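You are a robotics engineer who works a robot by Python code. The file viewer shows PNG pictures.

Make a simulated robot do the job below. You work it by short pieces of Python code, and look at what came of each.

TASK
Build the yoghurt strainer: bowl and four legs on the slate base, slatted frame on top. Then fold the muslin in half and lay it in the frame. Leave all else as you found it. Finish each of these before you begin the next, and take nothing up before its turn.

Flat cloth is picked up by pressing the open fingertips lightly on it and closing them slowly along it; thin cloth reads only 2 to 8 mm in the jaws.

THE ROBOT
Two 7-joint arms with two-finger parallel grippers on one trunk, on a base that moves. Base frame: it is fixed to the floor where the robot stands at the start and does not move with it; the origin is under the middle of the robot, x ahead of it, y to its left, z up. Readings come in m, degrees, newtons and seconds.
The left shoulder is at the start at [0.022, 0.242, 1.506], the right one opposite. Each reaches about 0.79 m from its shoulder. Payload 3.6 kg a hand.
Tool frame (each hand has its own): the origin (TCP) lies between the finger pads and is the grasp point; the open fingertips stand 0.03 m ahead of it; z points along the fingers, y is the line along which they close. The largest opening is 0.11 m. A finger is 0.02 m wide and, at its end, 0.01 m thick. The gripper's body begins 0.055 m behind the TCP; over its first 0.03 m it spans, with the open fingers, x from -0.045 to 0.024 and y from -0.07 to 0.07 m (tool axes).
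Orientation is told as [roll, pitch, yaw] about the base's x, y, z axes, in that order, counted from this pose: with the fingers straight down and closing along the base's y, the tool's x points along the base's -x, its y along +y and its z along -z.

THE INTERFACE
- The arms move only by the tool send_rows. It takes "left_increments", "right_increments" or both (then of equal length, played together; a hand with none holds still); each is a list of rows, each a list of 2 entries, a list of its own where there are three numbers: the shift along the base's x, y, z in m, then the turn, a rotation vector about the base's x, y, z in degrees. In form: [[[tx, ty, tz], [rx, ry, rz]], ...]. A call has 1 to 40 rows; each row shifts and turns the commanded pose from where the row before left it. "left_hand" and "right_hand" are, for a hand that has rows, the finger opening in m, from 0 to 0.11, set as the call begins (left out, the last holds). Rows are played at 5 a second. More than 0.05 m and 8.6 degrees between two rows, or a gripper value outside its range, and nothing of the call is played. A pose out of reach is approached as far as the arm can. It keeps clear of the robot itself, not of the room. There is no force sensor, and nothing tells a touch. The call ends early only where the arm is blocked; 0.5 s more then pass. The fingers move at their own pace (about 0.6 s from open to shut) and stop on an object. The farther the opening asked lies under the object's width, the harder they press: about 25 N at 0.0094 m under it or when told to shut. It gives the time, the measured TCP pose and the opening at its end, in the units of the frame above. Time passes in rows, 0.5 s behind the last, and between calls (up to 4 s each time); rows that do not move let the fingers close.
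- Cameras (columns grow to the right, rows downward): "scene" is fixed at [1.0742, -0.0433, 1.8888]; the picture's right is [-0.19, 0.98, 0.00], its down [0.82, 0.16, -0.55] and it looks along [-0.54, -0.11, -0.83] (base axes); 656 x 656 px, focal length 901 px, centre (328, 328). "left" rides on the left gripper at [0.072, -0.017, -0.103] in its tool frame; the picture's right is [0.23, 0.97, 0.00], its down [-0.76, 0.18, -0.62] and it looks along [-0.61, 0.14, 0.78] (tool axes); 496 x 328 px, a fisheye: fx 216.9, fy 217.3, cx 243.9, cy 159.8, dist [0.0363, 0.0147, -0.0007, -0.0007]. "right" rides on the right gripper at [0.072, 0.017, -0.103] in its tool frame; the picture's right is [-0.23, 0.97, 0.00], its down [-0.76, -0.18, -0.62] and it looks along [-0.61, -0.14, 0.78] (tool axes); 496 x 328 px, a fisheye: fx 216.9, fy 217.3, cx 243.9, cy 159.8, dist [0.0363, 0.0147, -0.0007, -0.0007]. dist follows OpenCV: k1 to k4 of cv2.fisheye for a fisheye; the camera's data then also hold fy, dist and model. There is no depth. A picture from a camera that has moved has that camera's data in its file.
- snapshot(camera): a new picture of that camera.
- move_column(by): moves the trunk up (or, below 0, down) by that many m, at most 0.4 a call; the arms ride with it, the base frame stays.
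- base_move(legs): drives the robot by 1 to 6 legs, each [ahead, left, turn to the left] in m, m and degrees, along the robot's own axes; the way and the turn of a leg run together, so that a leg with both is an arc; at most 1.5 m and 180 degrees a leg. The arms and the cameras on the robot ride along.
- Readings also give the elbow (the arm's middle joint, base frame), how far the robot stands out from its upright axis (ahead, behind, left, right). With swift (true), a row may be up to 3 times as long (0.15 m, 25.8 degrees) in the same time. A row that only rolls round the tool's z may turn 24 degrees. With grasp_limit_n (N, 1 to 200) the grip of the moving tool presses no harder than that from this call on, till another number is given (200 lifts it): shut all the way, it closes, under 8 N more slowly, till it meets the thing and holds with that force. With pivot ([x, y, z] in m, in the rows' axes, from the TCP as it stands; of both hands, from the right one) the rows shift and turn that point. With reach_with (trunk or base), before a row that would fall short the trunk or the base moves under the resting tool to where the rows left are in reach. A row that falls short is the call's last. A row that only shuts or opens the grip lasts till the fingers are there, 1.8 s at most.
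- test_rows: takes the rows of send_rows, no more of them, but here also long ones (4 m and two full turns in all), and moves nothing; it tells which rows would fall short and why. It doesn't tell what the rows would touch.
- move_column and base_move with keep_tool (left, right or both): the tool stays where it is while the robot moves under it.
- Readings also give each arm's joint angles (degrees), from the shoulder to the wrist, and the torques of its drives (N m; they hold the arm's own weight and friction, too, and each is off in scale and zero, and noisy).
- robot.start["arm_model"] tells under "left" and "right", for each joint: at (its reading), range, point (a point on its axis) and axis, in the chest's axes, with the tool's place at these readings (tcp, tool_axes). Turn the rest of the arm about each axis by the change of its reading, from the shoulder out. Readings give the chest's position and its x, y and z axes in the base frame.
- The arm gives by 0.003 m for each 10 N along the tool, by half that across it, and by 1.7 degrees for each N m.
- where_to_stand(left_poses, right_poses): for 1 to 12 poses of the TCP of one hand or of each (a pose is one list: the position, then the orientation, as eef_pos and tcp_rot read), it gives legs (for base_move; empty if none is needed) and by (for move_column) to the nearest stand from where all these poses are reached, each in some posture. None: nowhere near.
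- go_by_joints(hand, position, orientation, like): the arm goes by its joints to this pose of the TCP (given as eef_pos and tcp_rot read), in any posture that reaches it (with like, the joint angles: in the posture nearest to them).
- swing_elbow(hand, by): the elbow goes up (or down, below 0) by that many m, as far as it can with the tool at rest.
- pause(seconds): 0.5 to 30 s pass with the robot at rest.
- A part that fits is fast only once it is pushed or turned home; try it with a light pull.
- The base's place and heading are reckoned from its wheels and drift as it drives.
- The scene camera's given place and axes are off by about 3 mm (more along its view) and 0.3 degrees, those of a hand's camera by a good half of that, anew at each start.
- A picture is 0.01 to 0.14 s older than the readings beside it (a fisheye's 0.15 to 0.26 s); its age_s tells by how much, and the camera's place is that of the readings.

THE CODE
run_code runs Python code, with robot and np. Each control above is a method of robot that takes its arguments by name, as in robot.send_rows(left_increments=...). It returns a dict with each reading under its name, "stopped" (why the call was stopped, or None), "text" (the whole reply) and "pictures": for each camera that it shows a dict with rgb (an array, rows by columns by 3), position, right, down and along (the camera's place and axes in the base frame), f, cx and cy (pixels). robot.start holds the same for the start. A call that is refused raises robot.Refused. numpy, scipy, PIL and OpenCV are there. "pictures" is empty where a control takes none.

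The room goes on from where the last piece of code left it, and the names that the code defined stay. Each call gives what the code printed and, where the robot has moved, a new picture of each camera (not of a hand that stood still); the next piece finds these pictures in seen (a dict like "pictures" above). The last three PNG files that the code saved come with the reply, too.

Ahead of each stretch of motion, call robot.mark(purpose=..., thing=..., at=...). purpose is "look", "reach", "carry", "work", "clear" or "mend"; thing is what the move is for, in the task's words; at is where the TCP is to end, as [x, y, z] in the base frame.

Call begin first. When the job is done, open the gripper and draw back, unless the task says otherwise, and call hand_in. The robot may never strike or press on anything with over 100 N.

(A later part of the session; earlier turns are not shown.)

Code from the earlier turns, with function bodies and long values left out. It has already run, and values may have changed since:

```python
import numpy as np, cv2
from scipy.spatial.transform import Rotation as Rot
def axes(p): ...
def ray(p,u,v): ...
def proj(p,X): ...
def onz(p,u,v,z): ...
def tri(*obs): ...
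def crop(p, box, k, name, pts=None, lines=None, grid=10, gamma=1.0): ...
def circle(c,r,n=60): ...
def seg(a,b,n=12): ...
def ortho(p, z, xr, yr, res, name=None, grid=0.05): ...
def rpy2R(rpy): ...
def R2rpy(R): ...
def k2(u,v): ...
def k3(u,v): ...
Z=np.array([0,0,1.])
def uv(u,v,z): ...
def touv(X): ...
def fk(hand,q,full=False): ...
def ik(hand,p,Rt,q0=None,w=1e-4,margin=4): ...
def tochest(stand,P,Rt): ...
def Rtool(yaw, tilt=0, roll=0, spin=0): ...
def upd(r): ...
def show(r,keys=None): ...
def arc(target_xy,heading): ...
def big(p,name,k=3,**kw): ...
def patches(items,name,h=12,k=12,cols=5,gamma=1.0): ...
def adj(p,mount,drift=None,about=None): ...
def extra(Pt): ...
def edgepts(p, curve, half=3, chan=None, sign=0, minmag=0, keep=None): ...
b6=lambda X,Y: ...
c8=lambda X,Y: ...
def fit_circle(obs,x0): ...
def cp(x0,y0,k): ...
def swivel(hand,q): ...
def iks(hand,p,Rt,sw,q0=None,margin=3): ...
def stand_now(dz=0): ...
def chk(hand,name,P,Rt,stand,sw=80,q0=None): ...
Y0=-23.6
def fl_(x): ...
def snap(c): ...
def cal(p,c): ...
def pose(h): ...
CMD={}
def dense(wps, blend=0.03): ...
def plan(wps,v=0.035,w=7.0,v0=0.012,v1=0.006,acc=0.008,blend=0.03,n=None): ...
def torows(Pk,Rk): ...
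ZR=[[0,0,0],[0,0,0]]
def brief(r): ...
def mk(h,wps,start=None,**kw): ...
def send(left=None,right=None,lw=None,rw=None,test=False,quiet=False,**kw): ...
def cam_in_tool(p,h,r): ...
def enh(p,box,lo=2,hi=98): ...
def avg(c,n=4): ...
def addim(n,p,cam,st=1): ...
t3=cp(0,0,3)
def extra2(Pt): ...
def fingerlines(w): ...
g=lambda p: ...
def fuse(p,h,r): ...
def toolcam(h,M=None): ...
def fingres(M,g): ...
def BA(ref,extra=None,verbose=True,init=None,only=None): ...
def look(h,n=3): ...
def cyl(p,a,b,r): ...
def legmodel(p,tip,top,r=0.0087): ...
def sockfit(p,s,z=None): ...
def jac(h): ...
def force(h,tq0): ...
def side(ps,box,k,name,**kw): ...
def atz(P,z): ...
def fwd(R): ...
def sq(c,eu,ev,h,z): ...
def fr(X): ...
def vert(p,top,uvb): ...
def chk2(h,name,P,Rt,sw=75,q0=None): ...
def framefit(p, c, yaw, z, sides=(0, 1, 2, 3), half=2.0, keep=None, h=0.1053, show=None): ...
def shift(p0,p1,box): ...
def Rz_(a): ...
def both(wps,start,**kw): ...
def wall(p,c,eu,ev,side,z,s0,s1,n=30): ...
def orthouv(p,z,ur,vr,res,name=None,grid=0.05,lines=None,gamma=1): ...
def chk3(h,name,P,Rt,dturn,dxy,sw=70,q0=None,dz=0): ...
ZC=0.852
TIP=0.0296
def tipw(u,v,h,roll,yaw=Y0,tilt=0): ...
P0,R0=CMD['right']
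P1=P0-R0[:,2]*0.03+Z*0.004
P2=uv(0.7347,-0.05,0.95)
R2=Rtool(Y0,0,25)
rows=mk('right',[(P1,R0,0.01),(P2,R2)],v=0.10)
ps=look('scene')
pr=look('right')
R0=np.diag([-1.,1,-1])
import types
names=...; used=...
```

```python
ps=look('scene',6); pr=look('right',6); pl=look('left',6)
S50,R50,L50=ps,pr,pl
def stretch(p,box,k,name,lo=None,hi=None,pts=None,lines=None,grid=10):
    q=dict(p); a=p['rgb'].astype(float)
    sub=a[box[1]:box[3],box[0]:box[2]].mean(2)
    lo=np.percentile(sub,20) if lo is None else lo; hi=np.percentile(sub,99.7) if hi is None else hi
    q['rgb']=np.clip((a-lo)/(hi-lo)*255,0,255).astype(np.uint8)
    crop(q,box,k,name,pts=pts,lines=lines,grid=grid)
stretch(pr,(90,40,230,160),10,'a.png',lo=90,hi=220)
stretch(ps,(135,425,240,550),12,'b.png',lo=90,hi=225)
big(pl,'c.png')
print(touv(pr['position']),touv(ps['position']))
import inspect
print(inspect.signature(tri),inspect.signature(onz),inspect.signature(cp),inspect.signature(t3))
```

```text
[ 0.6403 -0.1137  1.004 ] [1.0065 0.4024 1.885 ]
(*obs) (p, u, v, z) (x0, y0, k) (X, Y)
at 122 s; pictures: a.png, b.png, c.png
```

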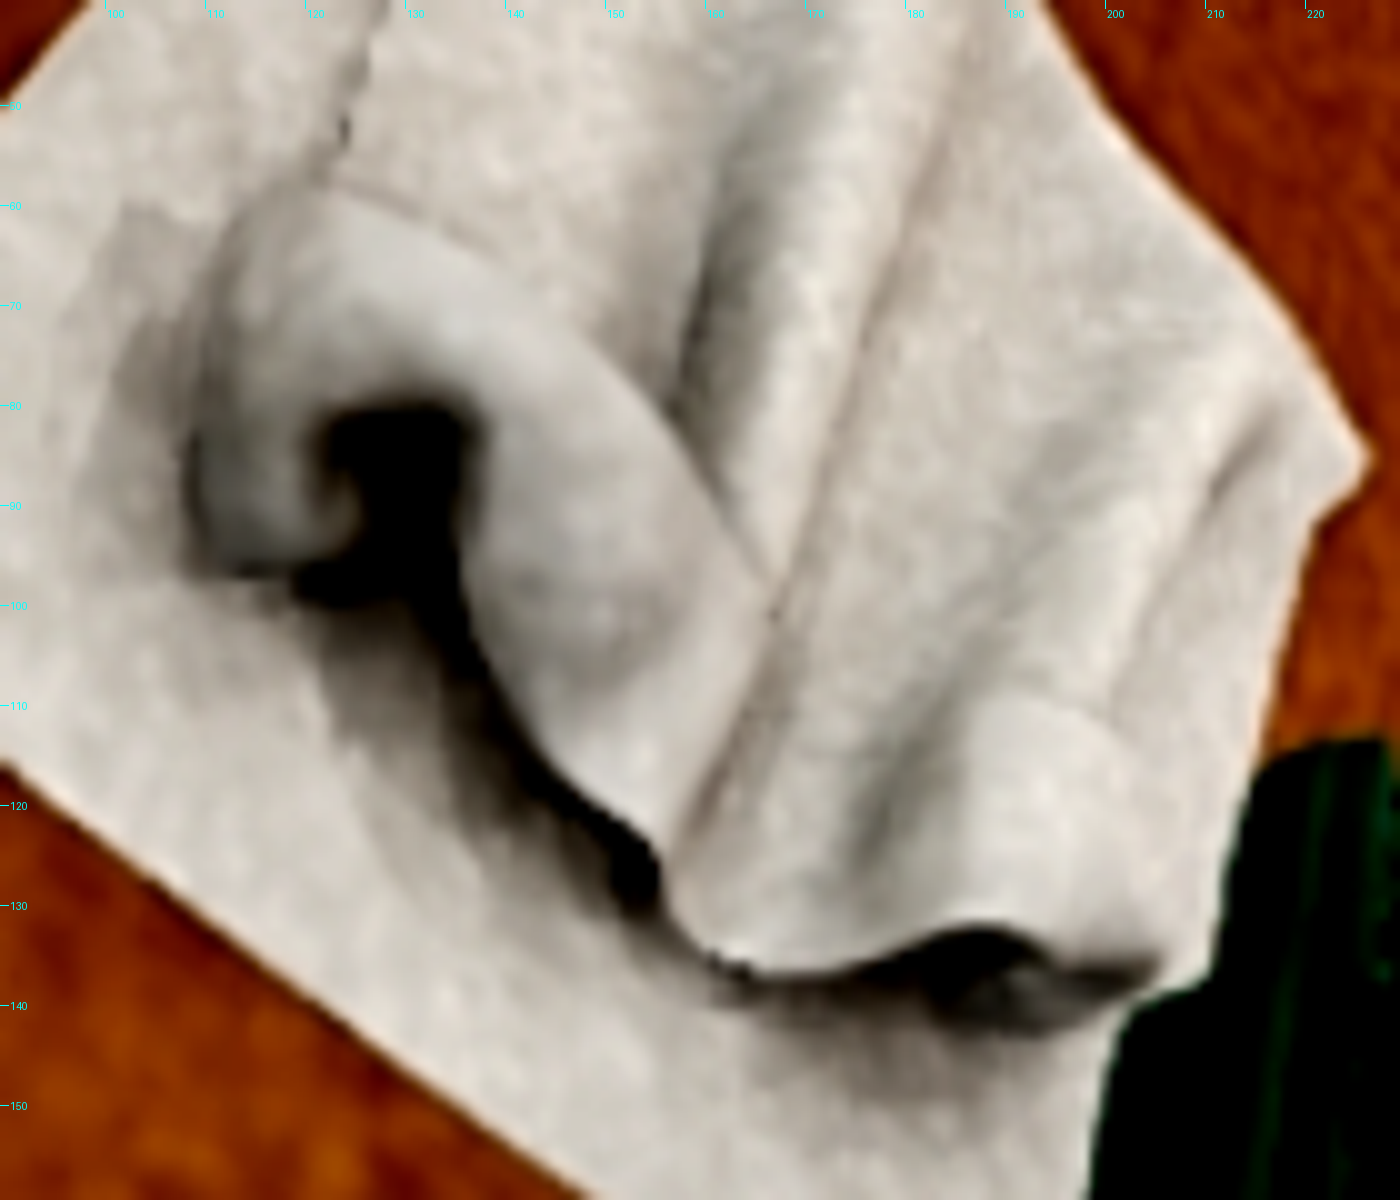

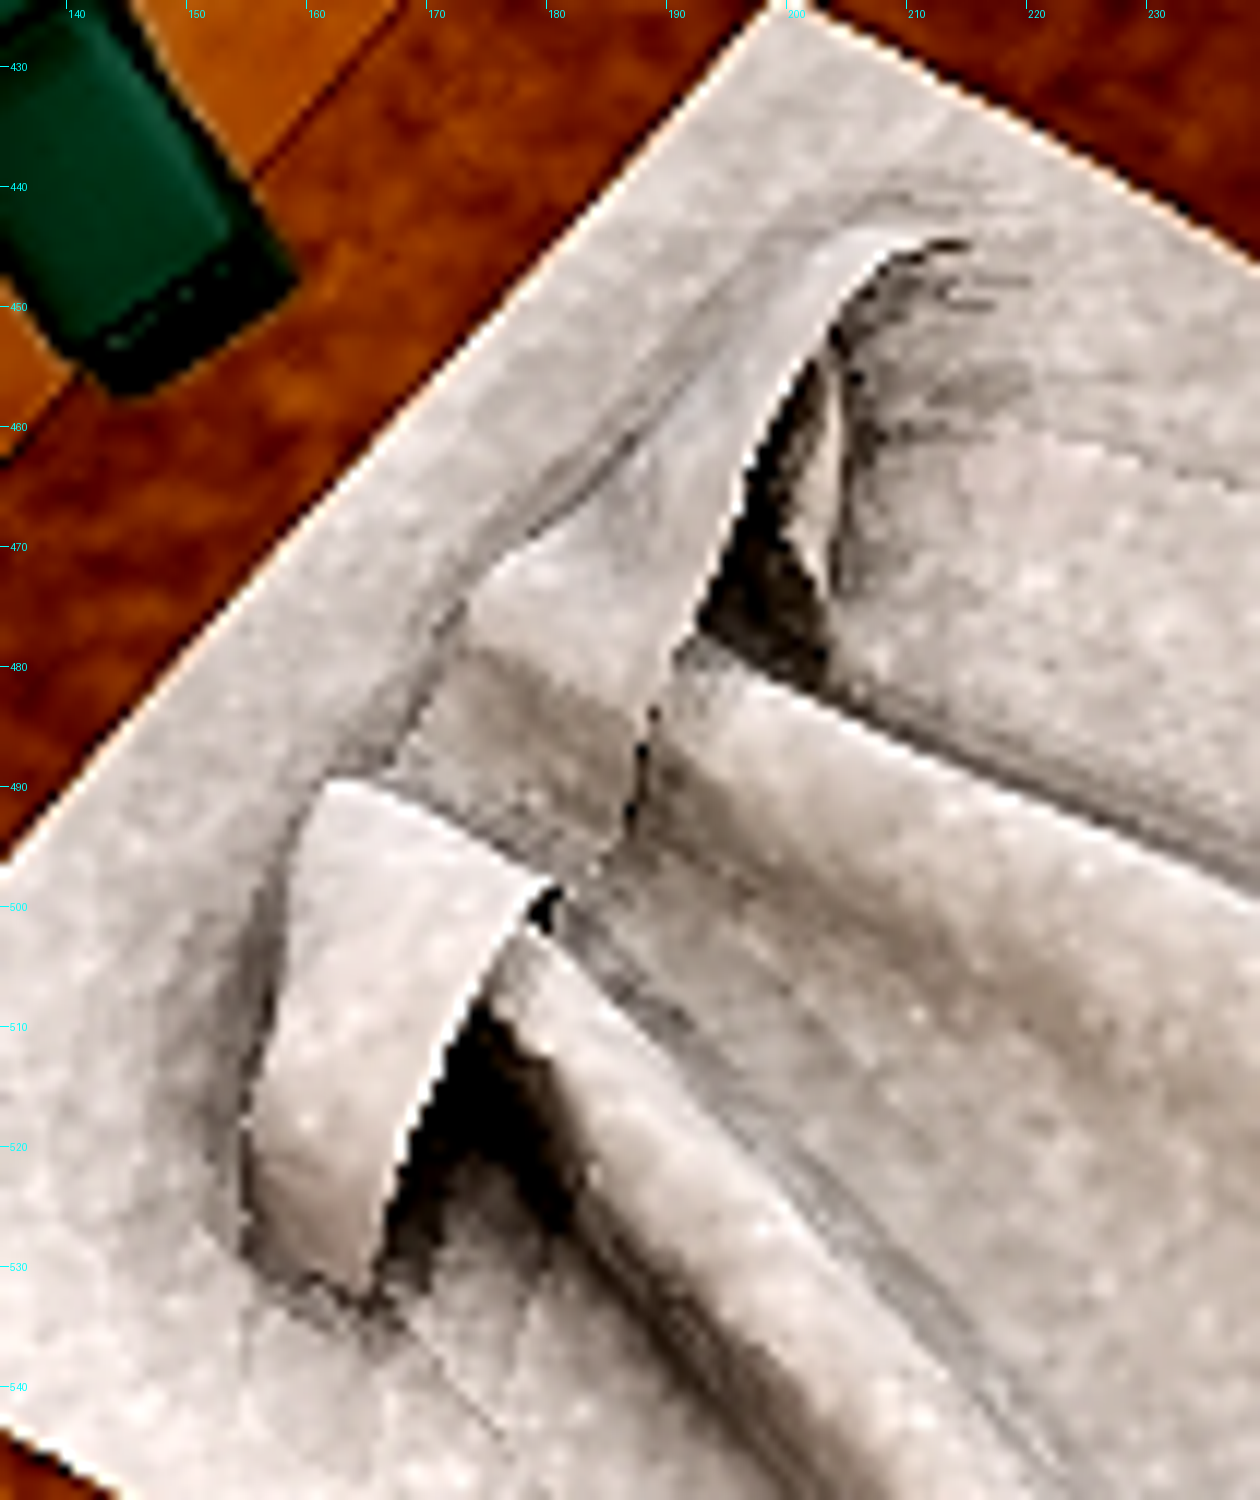

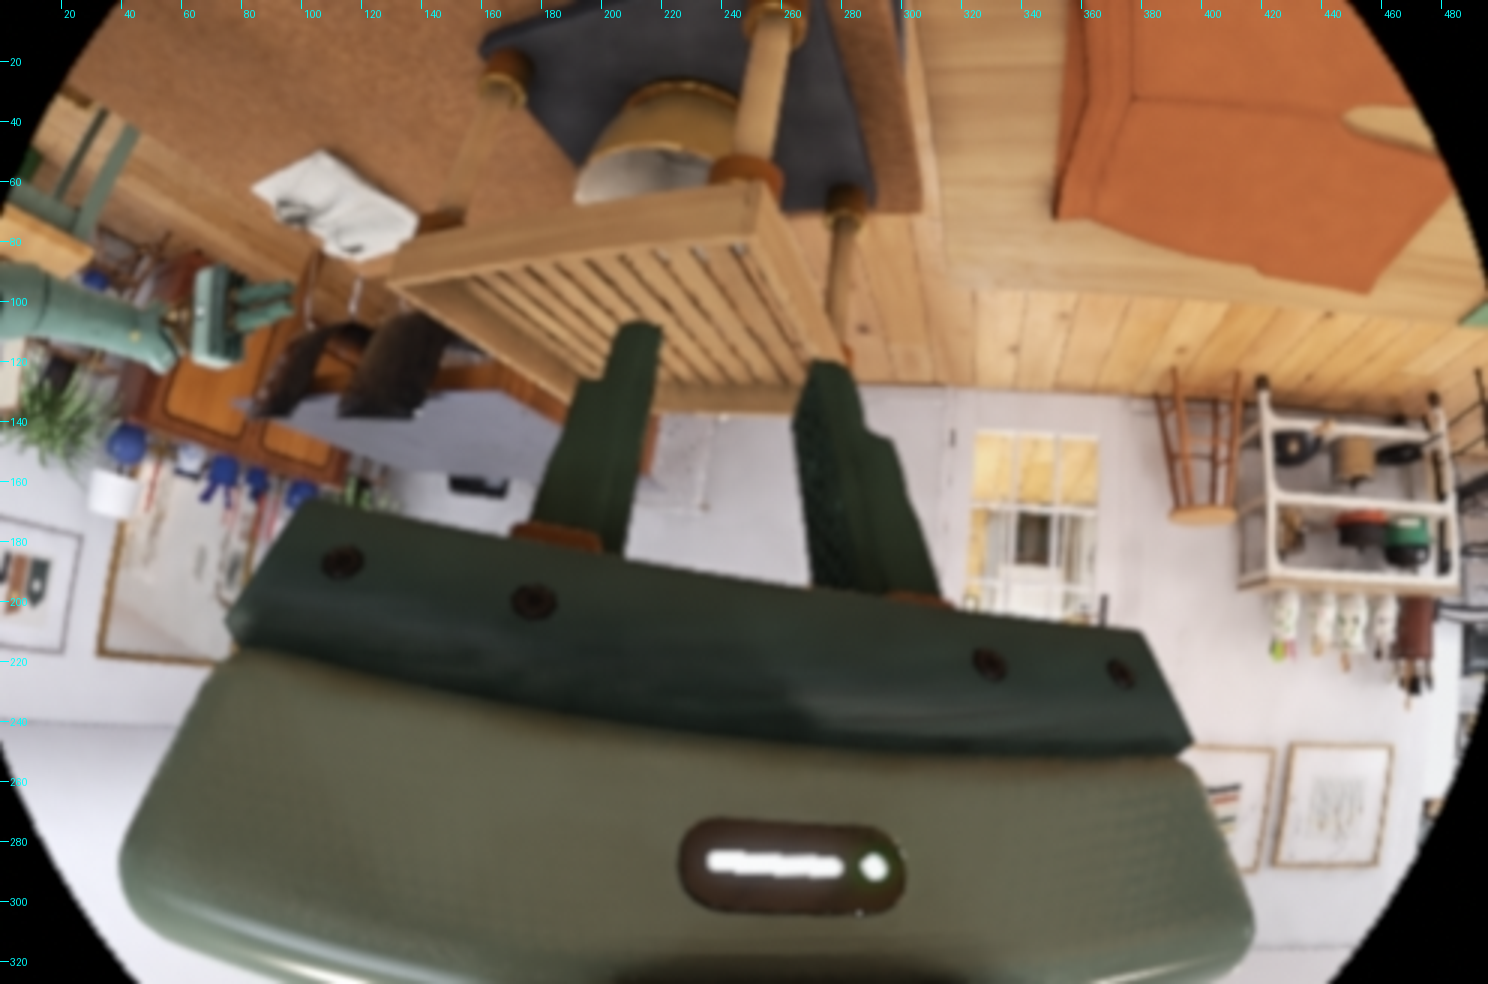

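```python
def T2(a,b,name=''):
    r=tri((S50,*a),(R50,*b))
    X=r[0] if isinstance(r,tuple) else r
    print(name,touv(X).round(4),'h',round(X[2]-ZC,4),'res',(proj(S50,X[None])[0]-a).round(1),(proj(R50,X[None])[0]-b).round(1))
    return X
T2((199,423.5),(61.5,94.5),'near bottom corner')
T2((302,483.5),(141,-8),'fold near (guess)')
T2((219.5,599.5),(226.5,85),'fold far')
T2((162,489.7),(187,131.5),'far arch top hemfold')
T2((180,498),(187,109),'far arch top free edge')
T2((173,474),(153,121),'near crest hem fold')
T2((191,479),(166,98),'near crest free edge')
T2((215,444.5),(110,75),'near corner?')
T2((215,444.5),(108,85),'near corner?')
T2((215,444.5),(110,96),'near corner?')
T2((206,447),(120,58),'near arch top?')
T2((200,457),(135,63),'near arch top?')
T2((166,533),(207,125),'far corner?')
T2((155,529),(206,136),'far hemfold end?')
# epipolar lines in the right picture for scene points along the near ear's free edge
pts=[(215,444.5),(208,446),(204,451),(198,460),(195,470),(191,479),(205,461),(203,475),(199,469),(166,533),(155,529),(170,515),(158,505)]
lines=[np.array([onz(S50,x,y,z) for z in np.linspace(0.852,0.892,5)]) for x,y in pts]
stretch(R50,(90,40,230,160),10,'a.png',lo=40,hi=220,lines=lines,pts=np.concatenate(lines))
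for p_,L in zip(pts,lines): print(p_,proj(R50,L).round(0).tolist())
```

```text
near bottom corner [ 0.6523 -0.0362  0.8554] h 0.0034 res [ 0.9 -0.5] [0.9 1.7]
fold near (guess) [0.6451 0.1195 0.8523] h 0.0003 res [ 0.4 -0.4] [0.2 0.6]
fold far [0.8175 0.1268 0.8619] h 0.0099 res [ 0.6 -0.2] [0.2 0.4]
far arch top hemfold [ 0.7548 -0.0065  0.8781] h 0.0261 res [ 1.3 -0.2] [0.6 1.6]
far arch top free edge [0.7497 0.0171 0.8752] h 0.0232 res [ 1.6 -0.5] [0.7 1.9]
near crest hem fold [ 0.7265 -0.013   0.8652] h 0.0132 res [ 2.8 -0.8] [1.6 3.7]
near crest free edge [0.7233 0.011  0.8732] h 0.0212 res [ 0.8 -0.3] [0.4 1. ]
near corner? [0.6701 0.0003 0.8618] h 0.0098 res [-1.9  1.1] [-1.4 -3.2]
near corner? [ 0.6714 -0.0029  0.8572] h 0.0052 res [-4.2  2.3] [-3.  -6.9]
near corner? [ 0.6745 -0.0059  0.8553] h 0.0033 res [-7.4  3.5] [ -4.9 -11.9]
near arch top? [0.6745 0.002  0.8761] h 0.0241 res [ 4.8 -3.2] [3.8 8.6]
near arch top? [0.6879 0.0062 0.8779] h 0.0259 res [ 6.5 -3.9] [ 4.6 10.7]
far corner? [0.7913 0.029  0.8678] h 0.0158 res [ 1.8 -0.3] [0.7 1.8]
far hemfold end? [0.7944 0.0154 0.8674] h 0.0154 res [ 2.3 -0.3] [0.9 2.2]
(215, 444.5) [[95.0, 75.0], [107.0, 69.0], [119.0, 63.0], [132.0, 57.0], [146.0, 51.0]]
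(208, 446) [[98.0, 85.0], [110.0, 79.0], [122.0, 74.0], [135.0, 68.0], [148.0, 62.0]]
(204, 451) [[106.0, 92.0], [118.0, 86.0], [130.0, 80.0], [142.0, 75.0], [156.0, 69.0]]
(198, 460) [[120.0, 101.0], [131.0, 95.0], [143.0, 90.0], [155.0, 85.0], [168.0, 80.0]]
(195, 470) [[133.0, 105.0], [144.0, 100.0], [155.0, 95.0], [167.0, 90.0], [179.0, 85.0]]
(191, 479) [[144.0, 110.0], [155.0, 105.0], [166.0, 101.0], [177.0, 96.0], [188.0, 91.0]]
(205, 461) [[120.0, 91.0], [131.0, 85.0], [143.0, 80.0], [155.0, 75.0], [168.0, 70.0]]
(203, 475) [[138.0, 94.0], [148.0, 89.0], [159.0, 85.0], [171.0, 80.0], [183.0, 76.0]]
(199, 469) [[131.0, 99.0], [142.0, 94.0], [153.0, 89.0], [165.0, 85.0], [177.0, 80.0]]
(166, 533) [[195.0, 134.0], [203.0, 131.0], [212.0, 127.0], [221.0, 124.0], [230.0, 120.0]]
(155, 529) [[194.0, 146.0], [203.0, 142.0], [212.0, 139.0], [221.0, 135.0], [230.0, 132.0]]
(170, 515) [[181.0, 132.0], [190.0, 128.0], [200.0, 125.0], [209.0, 121.0], [219.0, 117.0]]
(158, 505) [[176.0, 148.0], [185.0, 144.0], [195.0, 140.0], [205.0, 136.0], [215.0, 131.0]]
at 122 s; pictures: a.png
```

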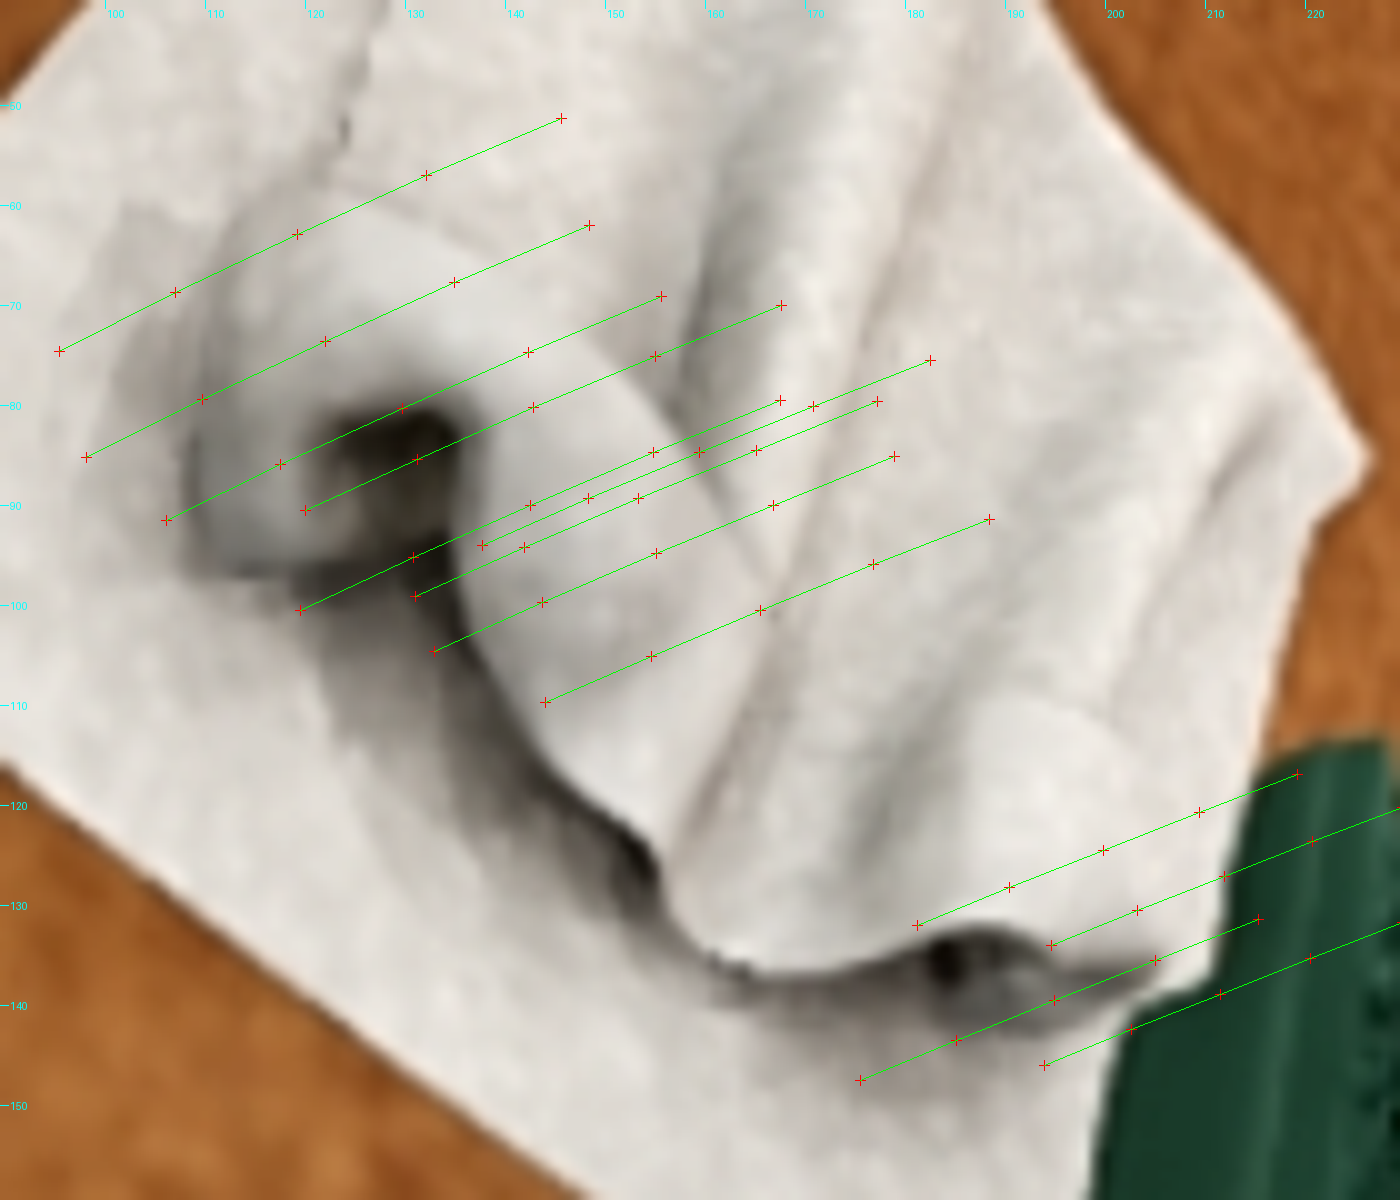

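```python
Pa,Ra=tipw(0.680,0.000,0.048,0,yaw=Y0-25)
chk2('right','hover',Pa,Ra)
Pb,Rb=tipw(0.680,0.000,0.008,0,yaw=Y0-25); chk2('right','pinch',Pb,Rb)
Pc,Rc=tipw(0.657,-0.030,0.010,45,yaw=Y0); chk2('right','lay',Pc,Rc)
rows=mk('right',[(Pa,Ra)],v=0.12,w=35)
print(len(rows))
send(right=rows,test=True)
```

```text
hover      err  0.0 q [ -27.   61.   22.  104.   95. -102.   95.] sw 75 elbow [ 0.44 -0.16  1.16] wrist [ 0.68 -0.    1.12] d 0.418
pinch      err  0.0 q [-23.  59.  15.  99.  89. -96.  91.] sw 75 elbow [ 0.44 -0.15  1.14] wrist [ 0.68 -0.    1.08] d 0.436
lay        err  0.0 q [-32.  50.  32.  71. 136. -92.  13.] sw 75 elbow [ 0.39 -0.16  1.13] wrist [ 0.66 -0.19  1.02] d 0.524
10
every row is in reach
at 122 s; pictures: scene
```

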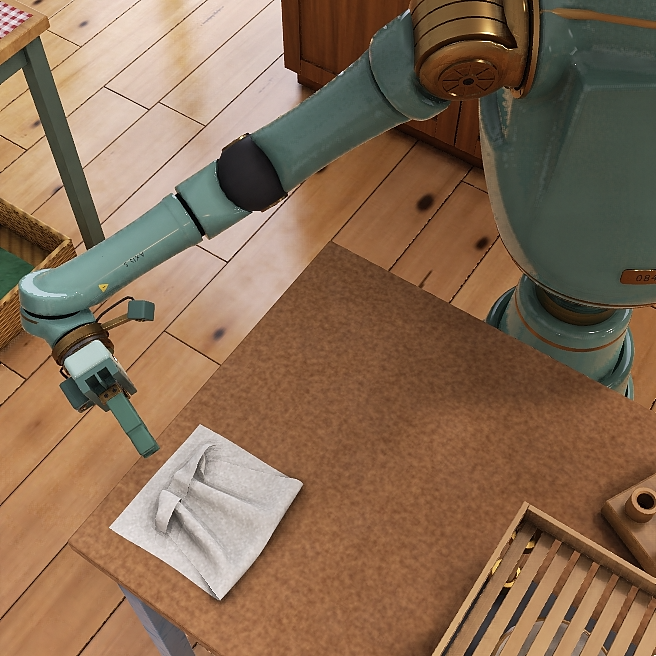

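```python
robot.mark(purpose='reach',thing='muslin',at=list(Pb))
r=send(right=rows,rw=0.045)
ps=look('scene'); pr=look('right',5)
big(pr,'c.png')
crop(ps,(90,400,330,620),6,'a.png',gamma=1.6)
```

```text
Traceback (most recent call last):
  File "code74", line 2, in <module>
    r=send(right=rows,rw=0.045)
Refused: row 4 steps farther than a row can; nothing moved
at 122 s; pictures: scene
```

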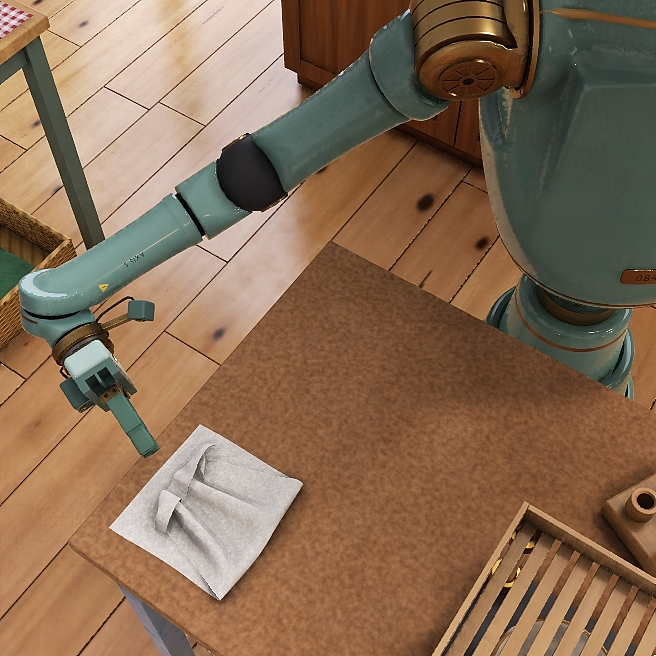

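```python
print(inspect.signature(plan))
def rs(rows): print(len(rows),[(round(np.linalg.norm(a)*1000,1),round(np.linalg.norm(b),1)) for a,b in rows])
rs(rows)
rs(mk('right',[(Pa,Ra)],v=0.12))
rs(mk('right',[(Pa,Ra)],v=0.12,w=25))
rs(mk('right',[(Pa,Ra)],n=14))
```

```text
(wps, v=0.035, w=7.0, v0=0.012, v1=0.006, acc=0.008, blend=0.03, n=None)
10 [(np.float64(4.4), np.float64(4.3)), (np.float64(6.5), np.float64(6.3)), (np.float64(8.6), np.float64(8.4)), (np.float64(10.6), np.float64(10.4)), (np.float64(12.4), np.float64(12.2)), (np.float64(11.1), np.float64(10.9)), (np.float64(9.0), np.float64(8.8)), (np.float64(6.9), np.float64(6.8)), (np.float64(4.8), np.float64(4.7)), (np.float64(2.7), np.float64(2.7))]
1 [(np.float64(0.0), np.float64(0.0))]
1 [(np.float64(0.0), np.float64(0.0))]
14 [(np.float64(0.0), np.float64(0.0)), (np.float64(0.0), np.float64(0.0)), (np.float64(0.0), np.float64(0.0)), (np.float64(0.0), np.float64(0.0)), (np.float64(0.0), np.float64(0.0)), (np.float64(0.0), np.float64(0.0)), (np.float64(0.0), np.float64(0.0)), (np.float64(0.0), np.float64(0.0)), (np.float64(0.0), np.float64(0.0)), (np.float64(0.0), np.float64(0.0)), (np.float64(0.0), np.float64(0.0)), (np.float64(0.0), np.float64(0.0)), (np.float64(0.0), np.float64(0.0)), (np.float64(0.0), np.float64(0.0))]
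at 122 s; pictures: none, as the robot has not moved
```

```python
Pq,Rq=CMD['right']
for a,b in rows[::-1]:
    Pq=Pq-np.array(a); Rq=Rot.from_rotvec(-np.array(b),degrees=True).as_matrix()@Rq
CMD['right']=(Pq,Rq); print(Pq,Rq)
rows=mk('right',[(Pa,Ra)],w=8)
rs(rows)
assert max(np.linalg.norm(b) for a,b in rows)<8.5
robot.mark(purpose='reach',thing='muslin',at=list(Pb))
r=send(right=rows,rw=0.045)
ps=look('scene'); pr=look('right',5)
big(pr,'c.png')
crop(ps,(90,400,330,620),6,'a.png',gamma=1.6)
```

```text
[ 0.6532 -0.34    0.95  ] [[-0.6945  0.2972  0.6553]
 [ 0.6994  0.0647  0.7118]
 [ 0.1692  0.9526 -0.2528]]
12 [(np.float64(3.7), np.float64(3.6)), (np.float64(5.5), np.float64(5.4)), (np.float64(7.3), np.float64(7.2)), (np.float64(8.1), np.float64(7.9)), (np.float64(8.1), np.float64(7.9)), (np.float64(8.1), np.float64(7.9)), (np.float64(8.1), np.float64(7.9)), (np.float64(8.1), np.float64(7.9)), (np.float64(7.7), np.float64(7.5)), (np.float64(5.9), np.float64(5.8)), (np.float64(4.1), np.float64(4.0)), (np.float64(2.3), np.float64(2.3))]
t 124.7 stopped: None
  ! right joints allow a turn about the tool's z of: [80.0, -260.0]
left uvz [0.5224 0.6184 1.1607] rot [-0.2, -39.8, -53.4] w 0.0336 dev mm [-0.5 -1.3  0.5] deg [-0.  -0.1 -0. ] 
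    q [76.4, 32.3, -64.0, 97.3, 105.0, -80.7, 15.7] tq [17.2, -0.75, 6.8, -0.19, -0.06, 0.66, -0.12] elbow [0.15 0.76 1.22] sw 69
right uvz [0.6805 0.0008 0.9303] rot [-0.1, -0.1, -48.7] w 0.0448 dev mm [0.5 0.8 0.7] deg [-0.1  0.  -0.1] 
    q [-30.9, 65.2, 21.5, 103.5, 95.5, -96.3, 94.9] tq [3.87, 13.36, 5.83, 2.61, -0.09, 0.32, 0.0] elbow [ 0.45 -0.16  1.18] sw 81
at 125 s; pictures: scene, right, c.png, a.png
```

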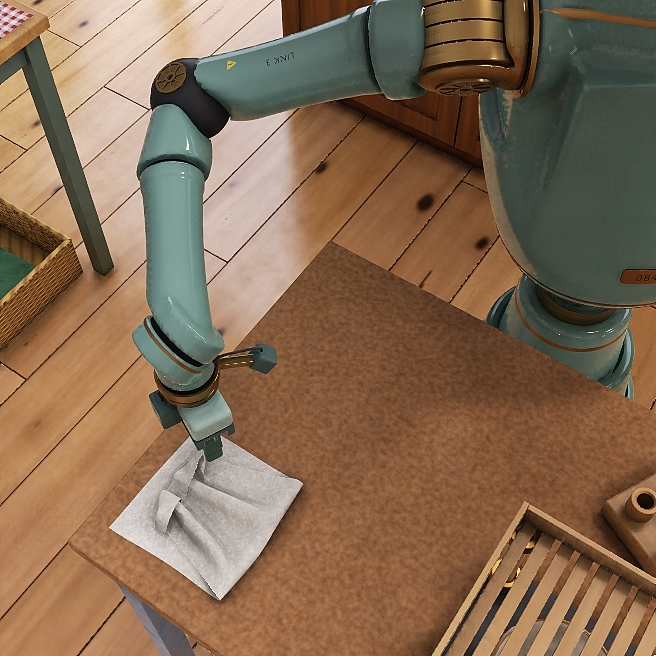

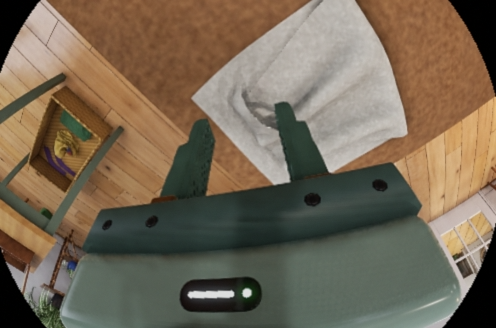

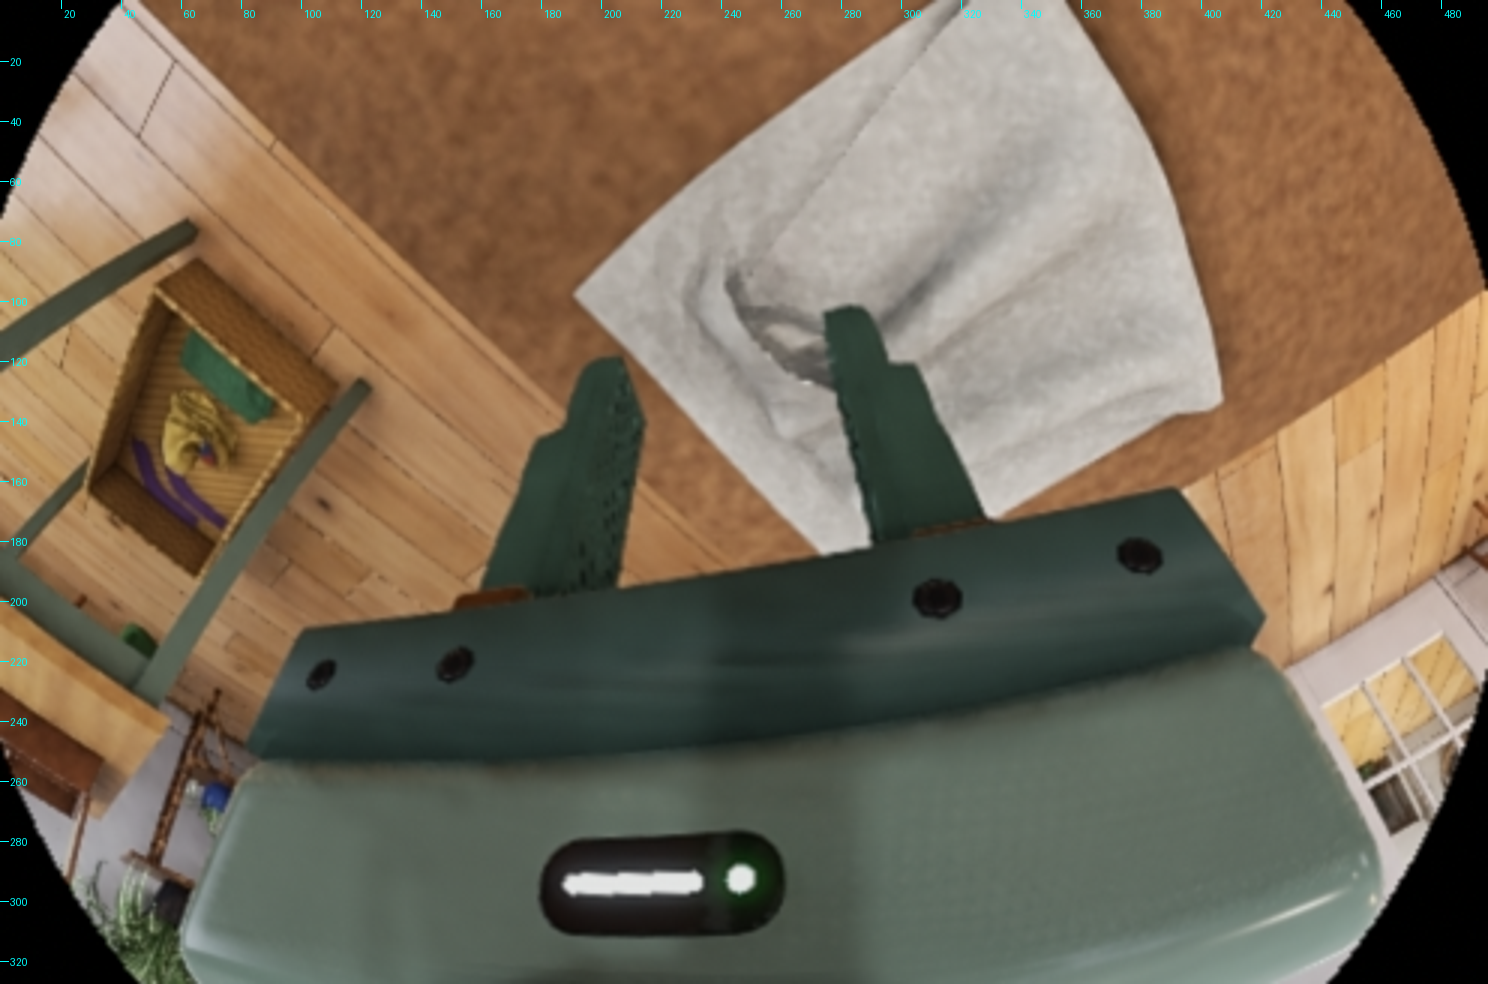

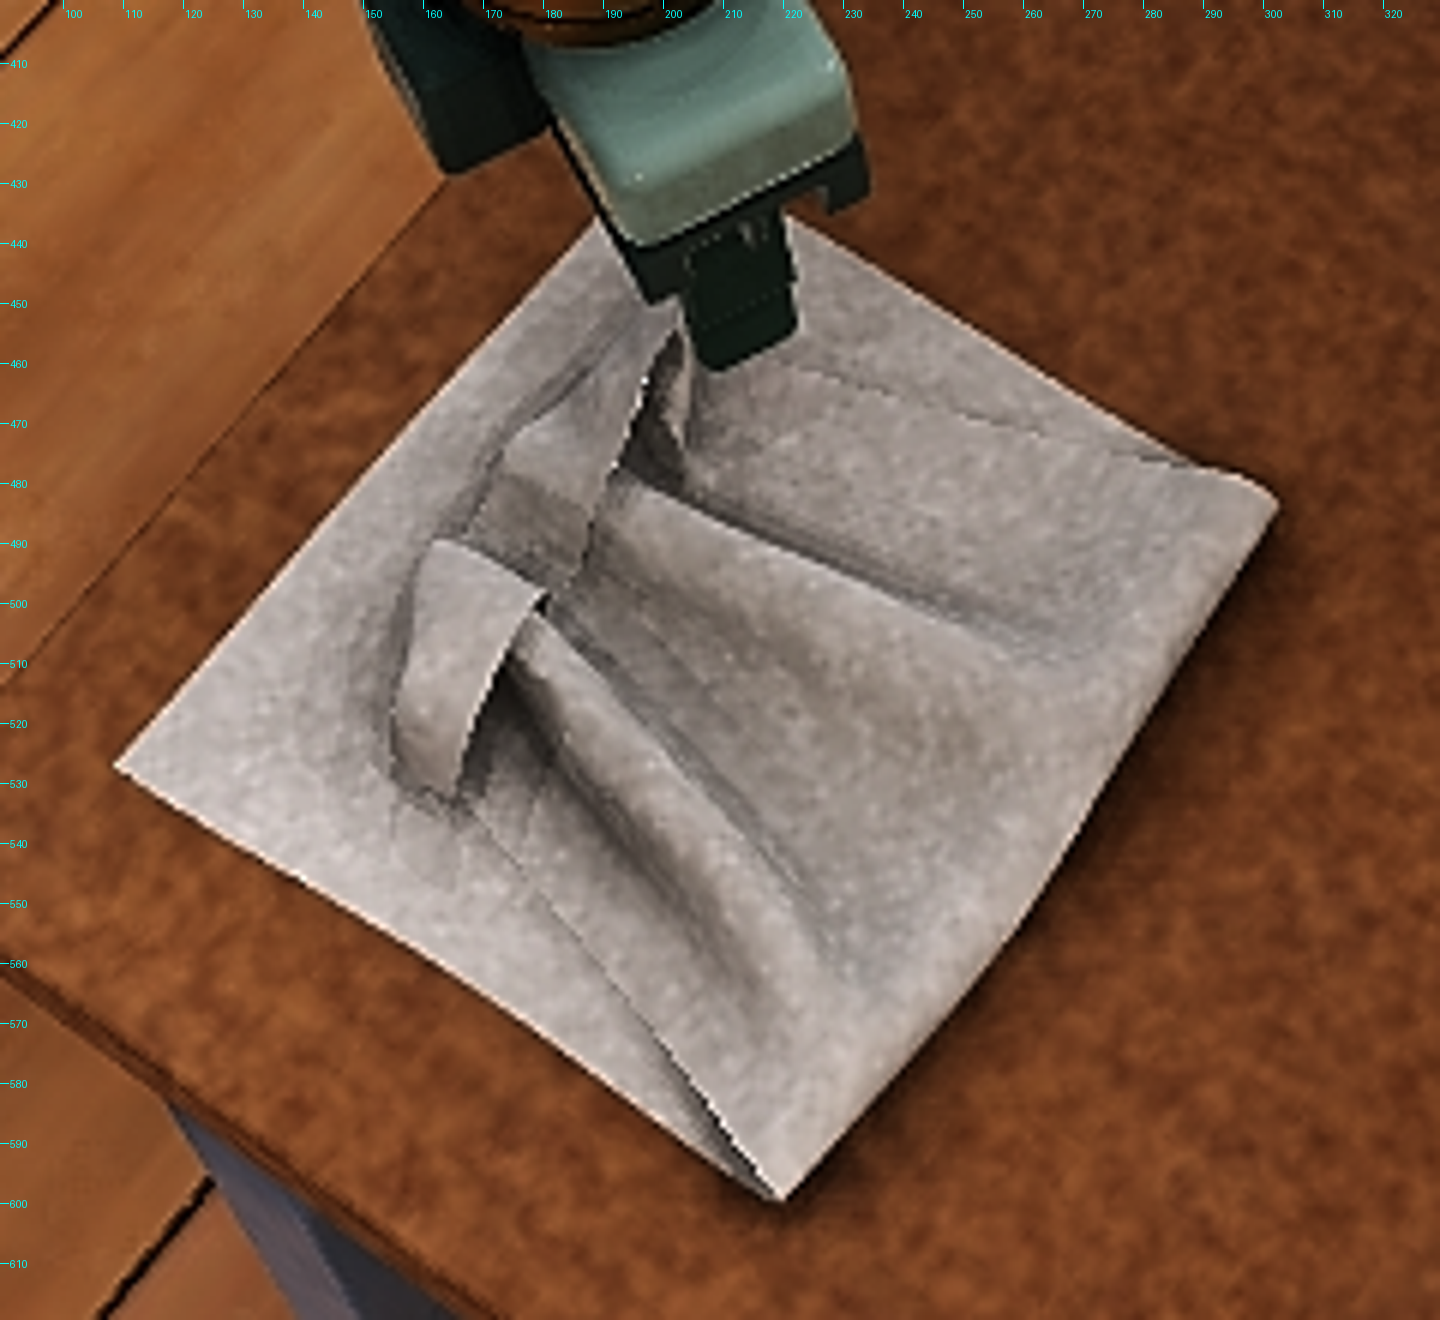

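```python
R51=pr
def pads(u,v,h,yaw,w,roll=0):
    P_,R_=tipw(u,v,h,roll,yaw=yaw); out=[]
    for s in(-1,1):
        out.append(np.array([P_+R_@np.array([x,s*y,TIP]) for x,y in[(-.01,w/2),(.01,w/2),(.01,w/2+.01),(-.01,w/2+.01),(-.01,w/2)]]))
    return out
pts=[(215,444.5),(208,446),(204,451),(198,460),(195,470),(205,461),(203,475),(199,469)]
lines=[np.array([onz(S50,x,y,z) for z in np.linspace(0.852,0.892,5)]) for x,y in pts]
stretch(R51,(205,60,310,160),13,'a.png',lo=60,hi=210)
stretch(R51,(205,60,310,160),13,'b.png',lo=60,hi=210,lines=lines+pads(0.680,0.0,0.008,Y0-25,0.045),pts=np.concatenate(lines))
print(touv(R51['position']))
for p_,L in zip(pts,lines): print(p_,proj(R51,L).round(0).tolist(),[touv(x)[:2].round(3).tolist() for x in L[[0,4]]])
```

```text
[0.6239 0.0459 1.0321]
(215, 444.5) [[229.0, 85.0], [234.0, 89.0], [240.0, 93.0], [247.0, 98.0], [254.0, 104.0]] [[0.664, -0.003], [0.678, 0.013]]
(208, 446) [[228.0, 94.0], [234.0, 99.0], [240.0, 104.0], [246.0, 109.0], [253.0, 115.0]] [[0.671, -0.009], [0.684, 0.007]]
(204, 451) [[234.0, 101.0], [240.0, 106.0], [246.0, 111.0], [253.0, 116.0], [260.0, 123.0]] [[0.679, -0.008], [0.692, 0.008]]
(198, 460) [[245.0, 111.0], [251.0, 116.0], [258.0, 121.0], [264.0, 127.0], [272.0, 134.0]] [[0.693, -0.007], [0.705, 0.009]]
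(195, 470) [[259.0, 117.0], [265.0, 123.0], [271.0, 128.0], [278.0, 134.0], [286.0, 141.0]] [[0.706, -0.001], [0.718, 0.014]]
(205, 461) [[250.0, 103.0], [256.0, 108.0], [263.0, 113.0], [270.0, 119.0], [278.0, 125.0]] [[0.689, 0.001], [0.702, 0.017]]
(203, 475) [[269.0, 110.0], [276.0, 115.0], [283.0, 120.0], [291.0, 126.0], [299.0, 133.0]] [[0.706, 0.011], [0.717, 0.026]]
(199, 469) [[259.0, 113.0], [265.0, 118.0], [272.0, 123.0], [279.0, 129.0], [287.0, 136.0]] [[0.702, 0.002], [0.714, 0.017]]
at 125 s; pictures: a.png, b.png
```

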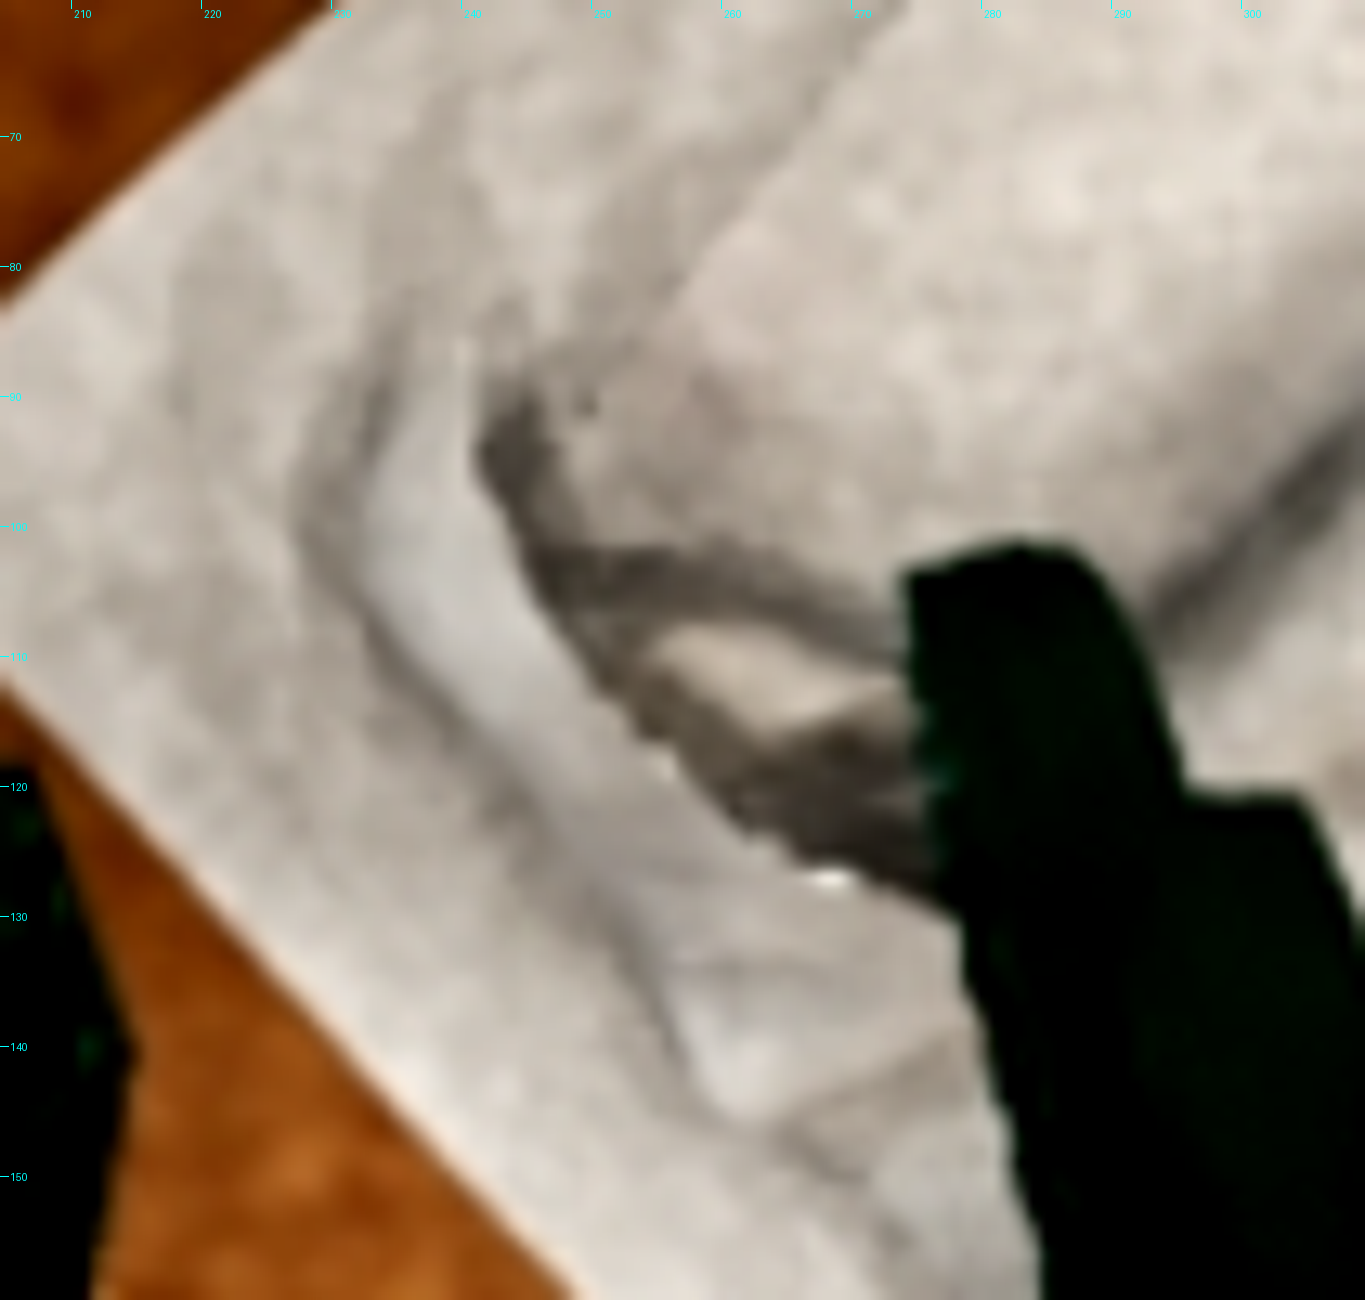

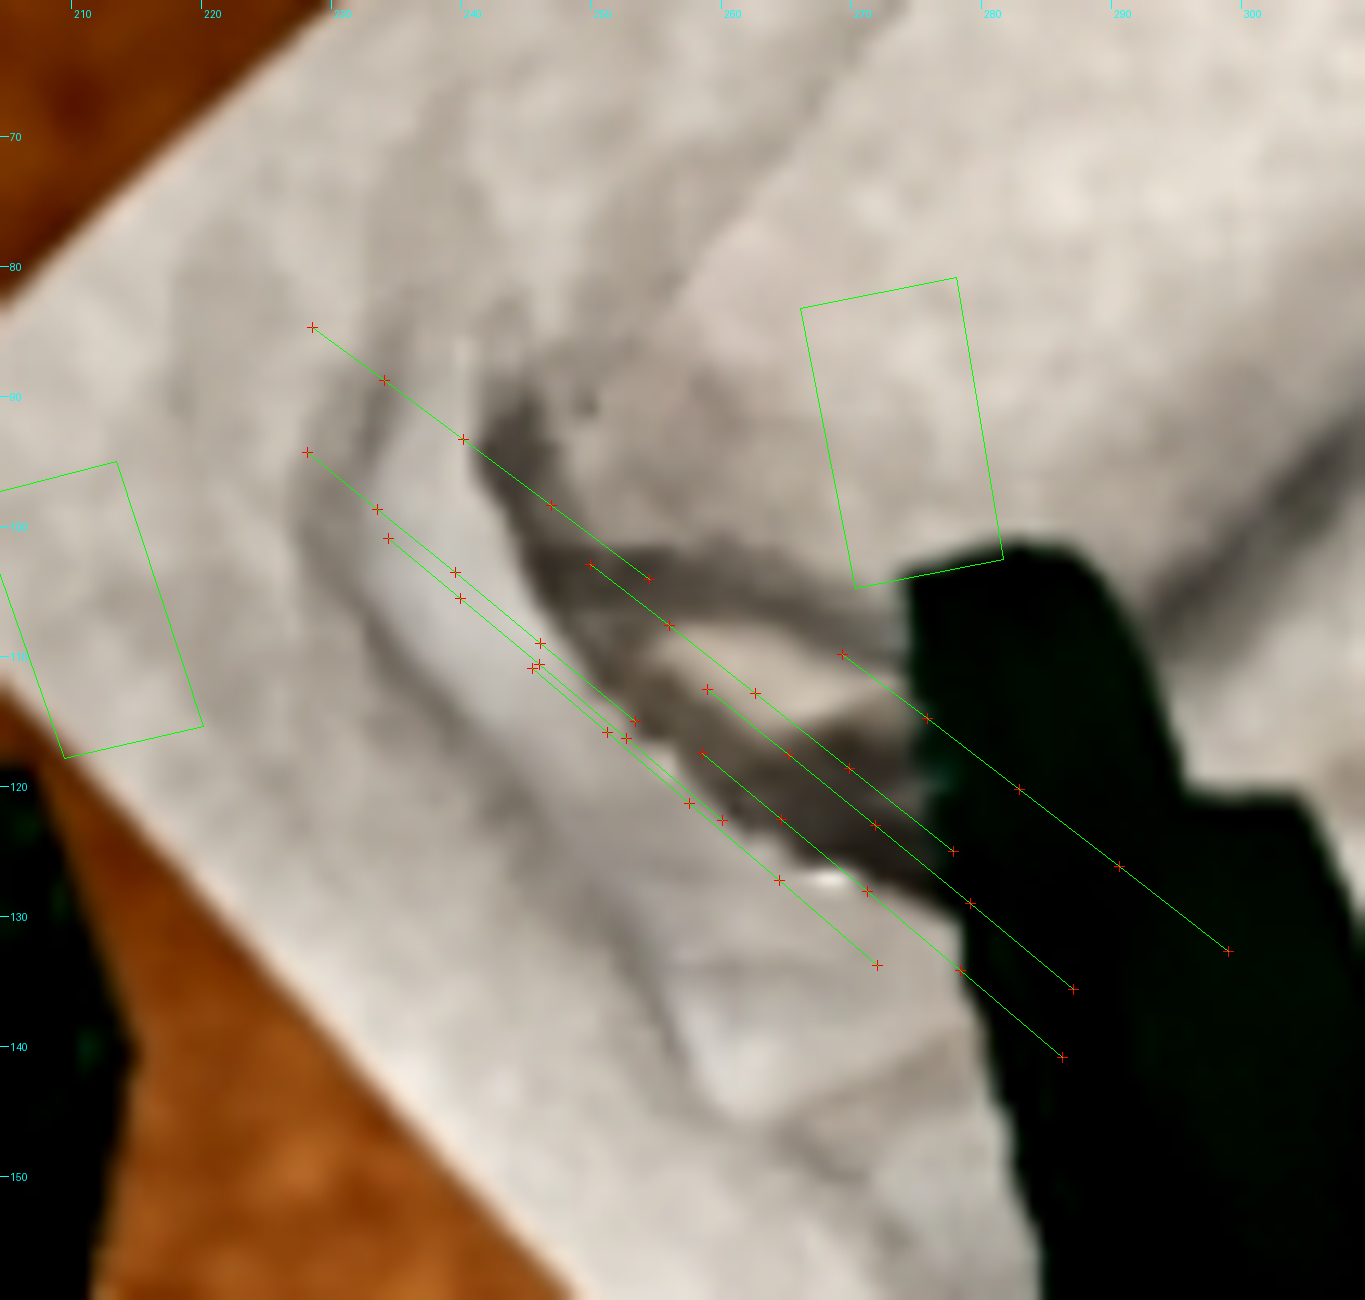

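```python
Pb,Rb=tipw(0.6755,0.000,0.009,0,yaw=Y0-25)
rows=mk('right',[(Pb,Rb)],v=0.015)
rs(rows)
robot.mark(purpose='reach',thing='muslin',at=list(Pb))
r=send(right=rows,quiet=True)
r=send(right=[ZR]*5,rw=0.0,grasp_limit_n=7.5)
ps=look('scene'); pr=look('right',4)
stretch(pr,(150,0,400,200),6,'c.png',lo=30,hi=220)
crop(ps,(90,400,330,620),6,'a.png',gamma=1.6)
```

```text
3 [(np.float64(14.4), np.float64(0.0)), (np.float64(14.9), np.float64(0.0)), (np.float64(10.0), np.float64(0.0))]
t 129.4 stopped: None
  ! right joints allow a turn about the tool's z of: [80.0, -260.0]
left uvz [0.5224 0.6186 1.1605] rot [-0.2, -39.9, -53.4] w 0.0336 dev mm [-0.5 -1.1  0.3] deg [-0.1 -0.2 -0. ] 
    q [76.5, 32.3, -64.0, 97.3, 105.0, -80.8, 15.7] tq [17.44, -1.04, 6.91, -0.22, -0.05, 0.66, -0.09] elbow [0.15 0.76 1.22] sw 69
right uvz [0.6762 0.0007 0.8902] rot [-0.1, 0.2, -48.4] w 0.0019 dev mm [ 0.7  0.7 -0.4] deg [0.1 0.2 0.2] 
    q [-25.6, 61.7, 14.0, 99.5, 89.9, -92.6, 91.2] tq [3.67, 13.44, 5.84, 3.34, -0.06, 0.16, 0.02] elbow [ 0.45 -0.15  1.16] sw 80
at 129 s; pictures: scene, right, c.png, a.png
```

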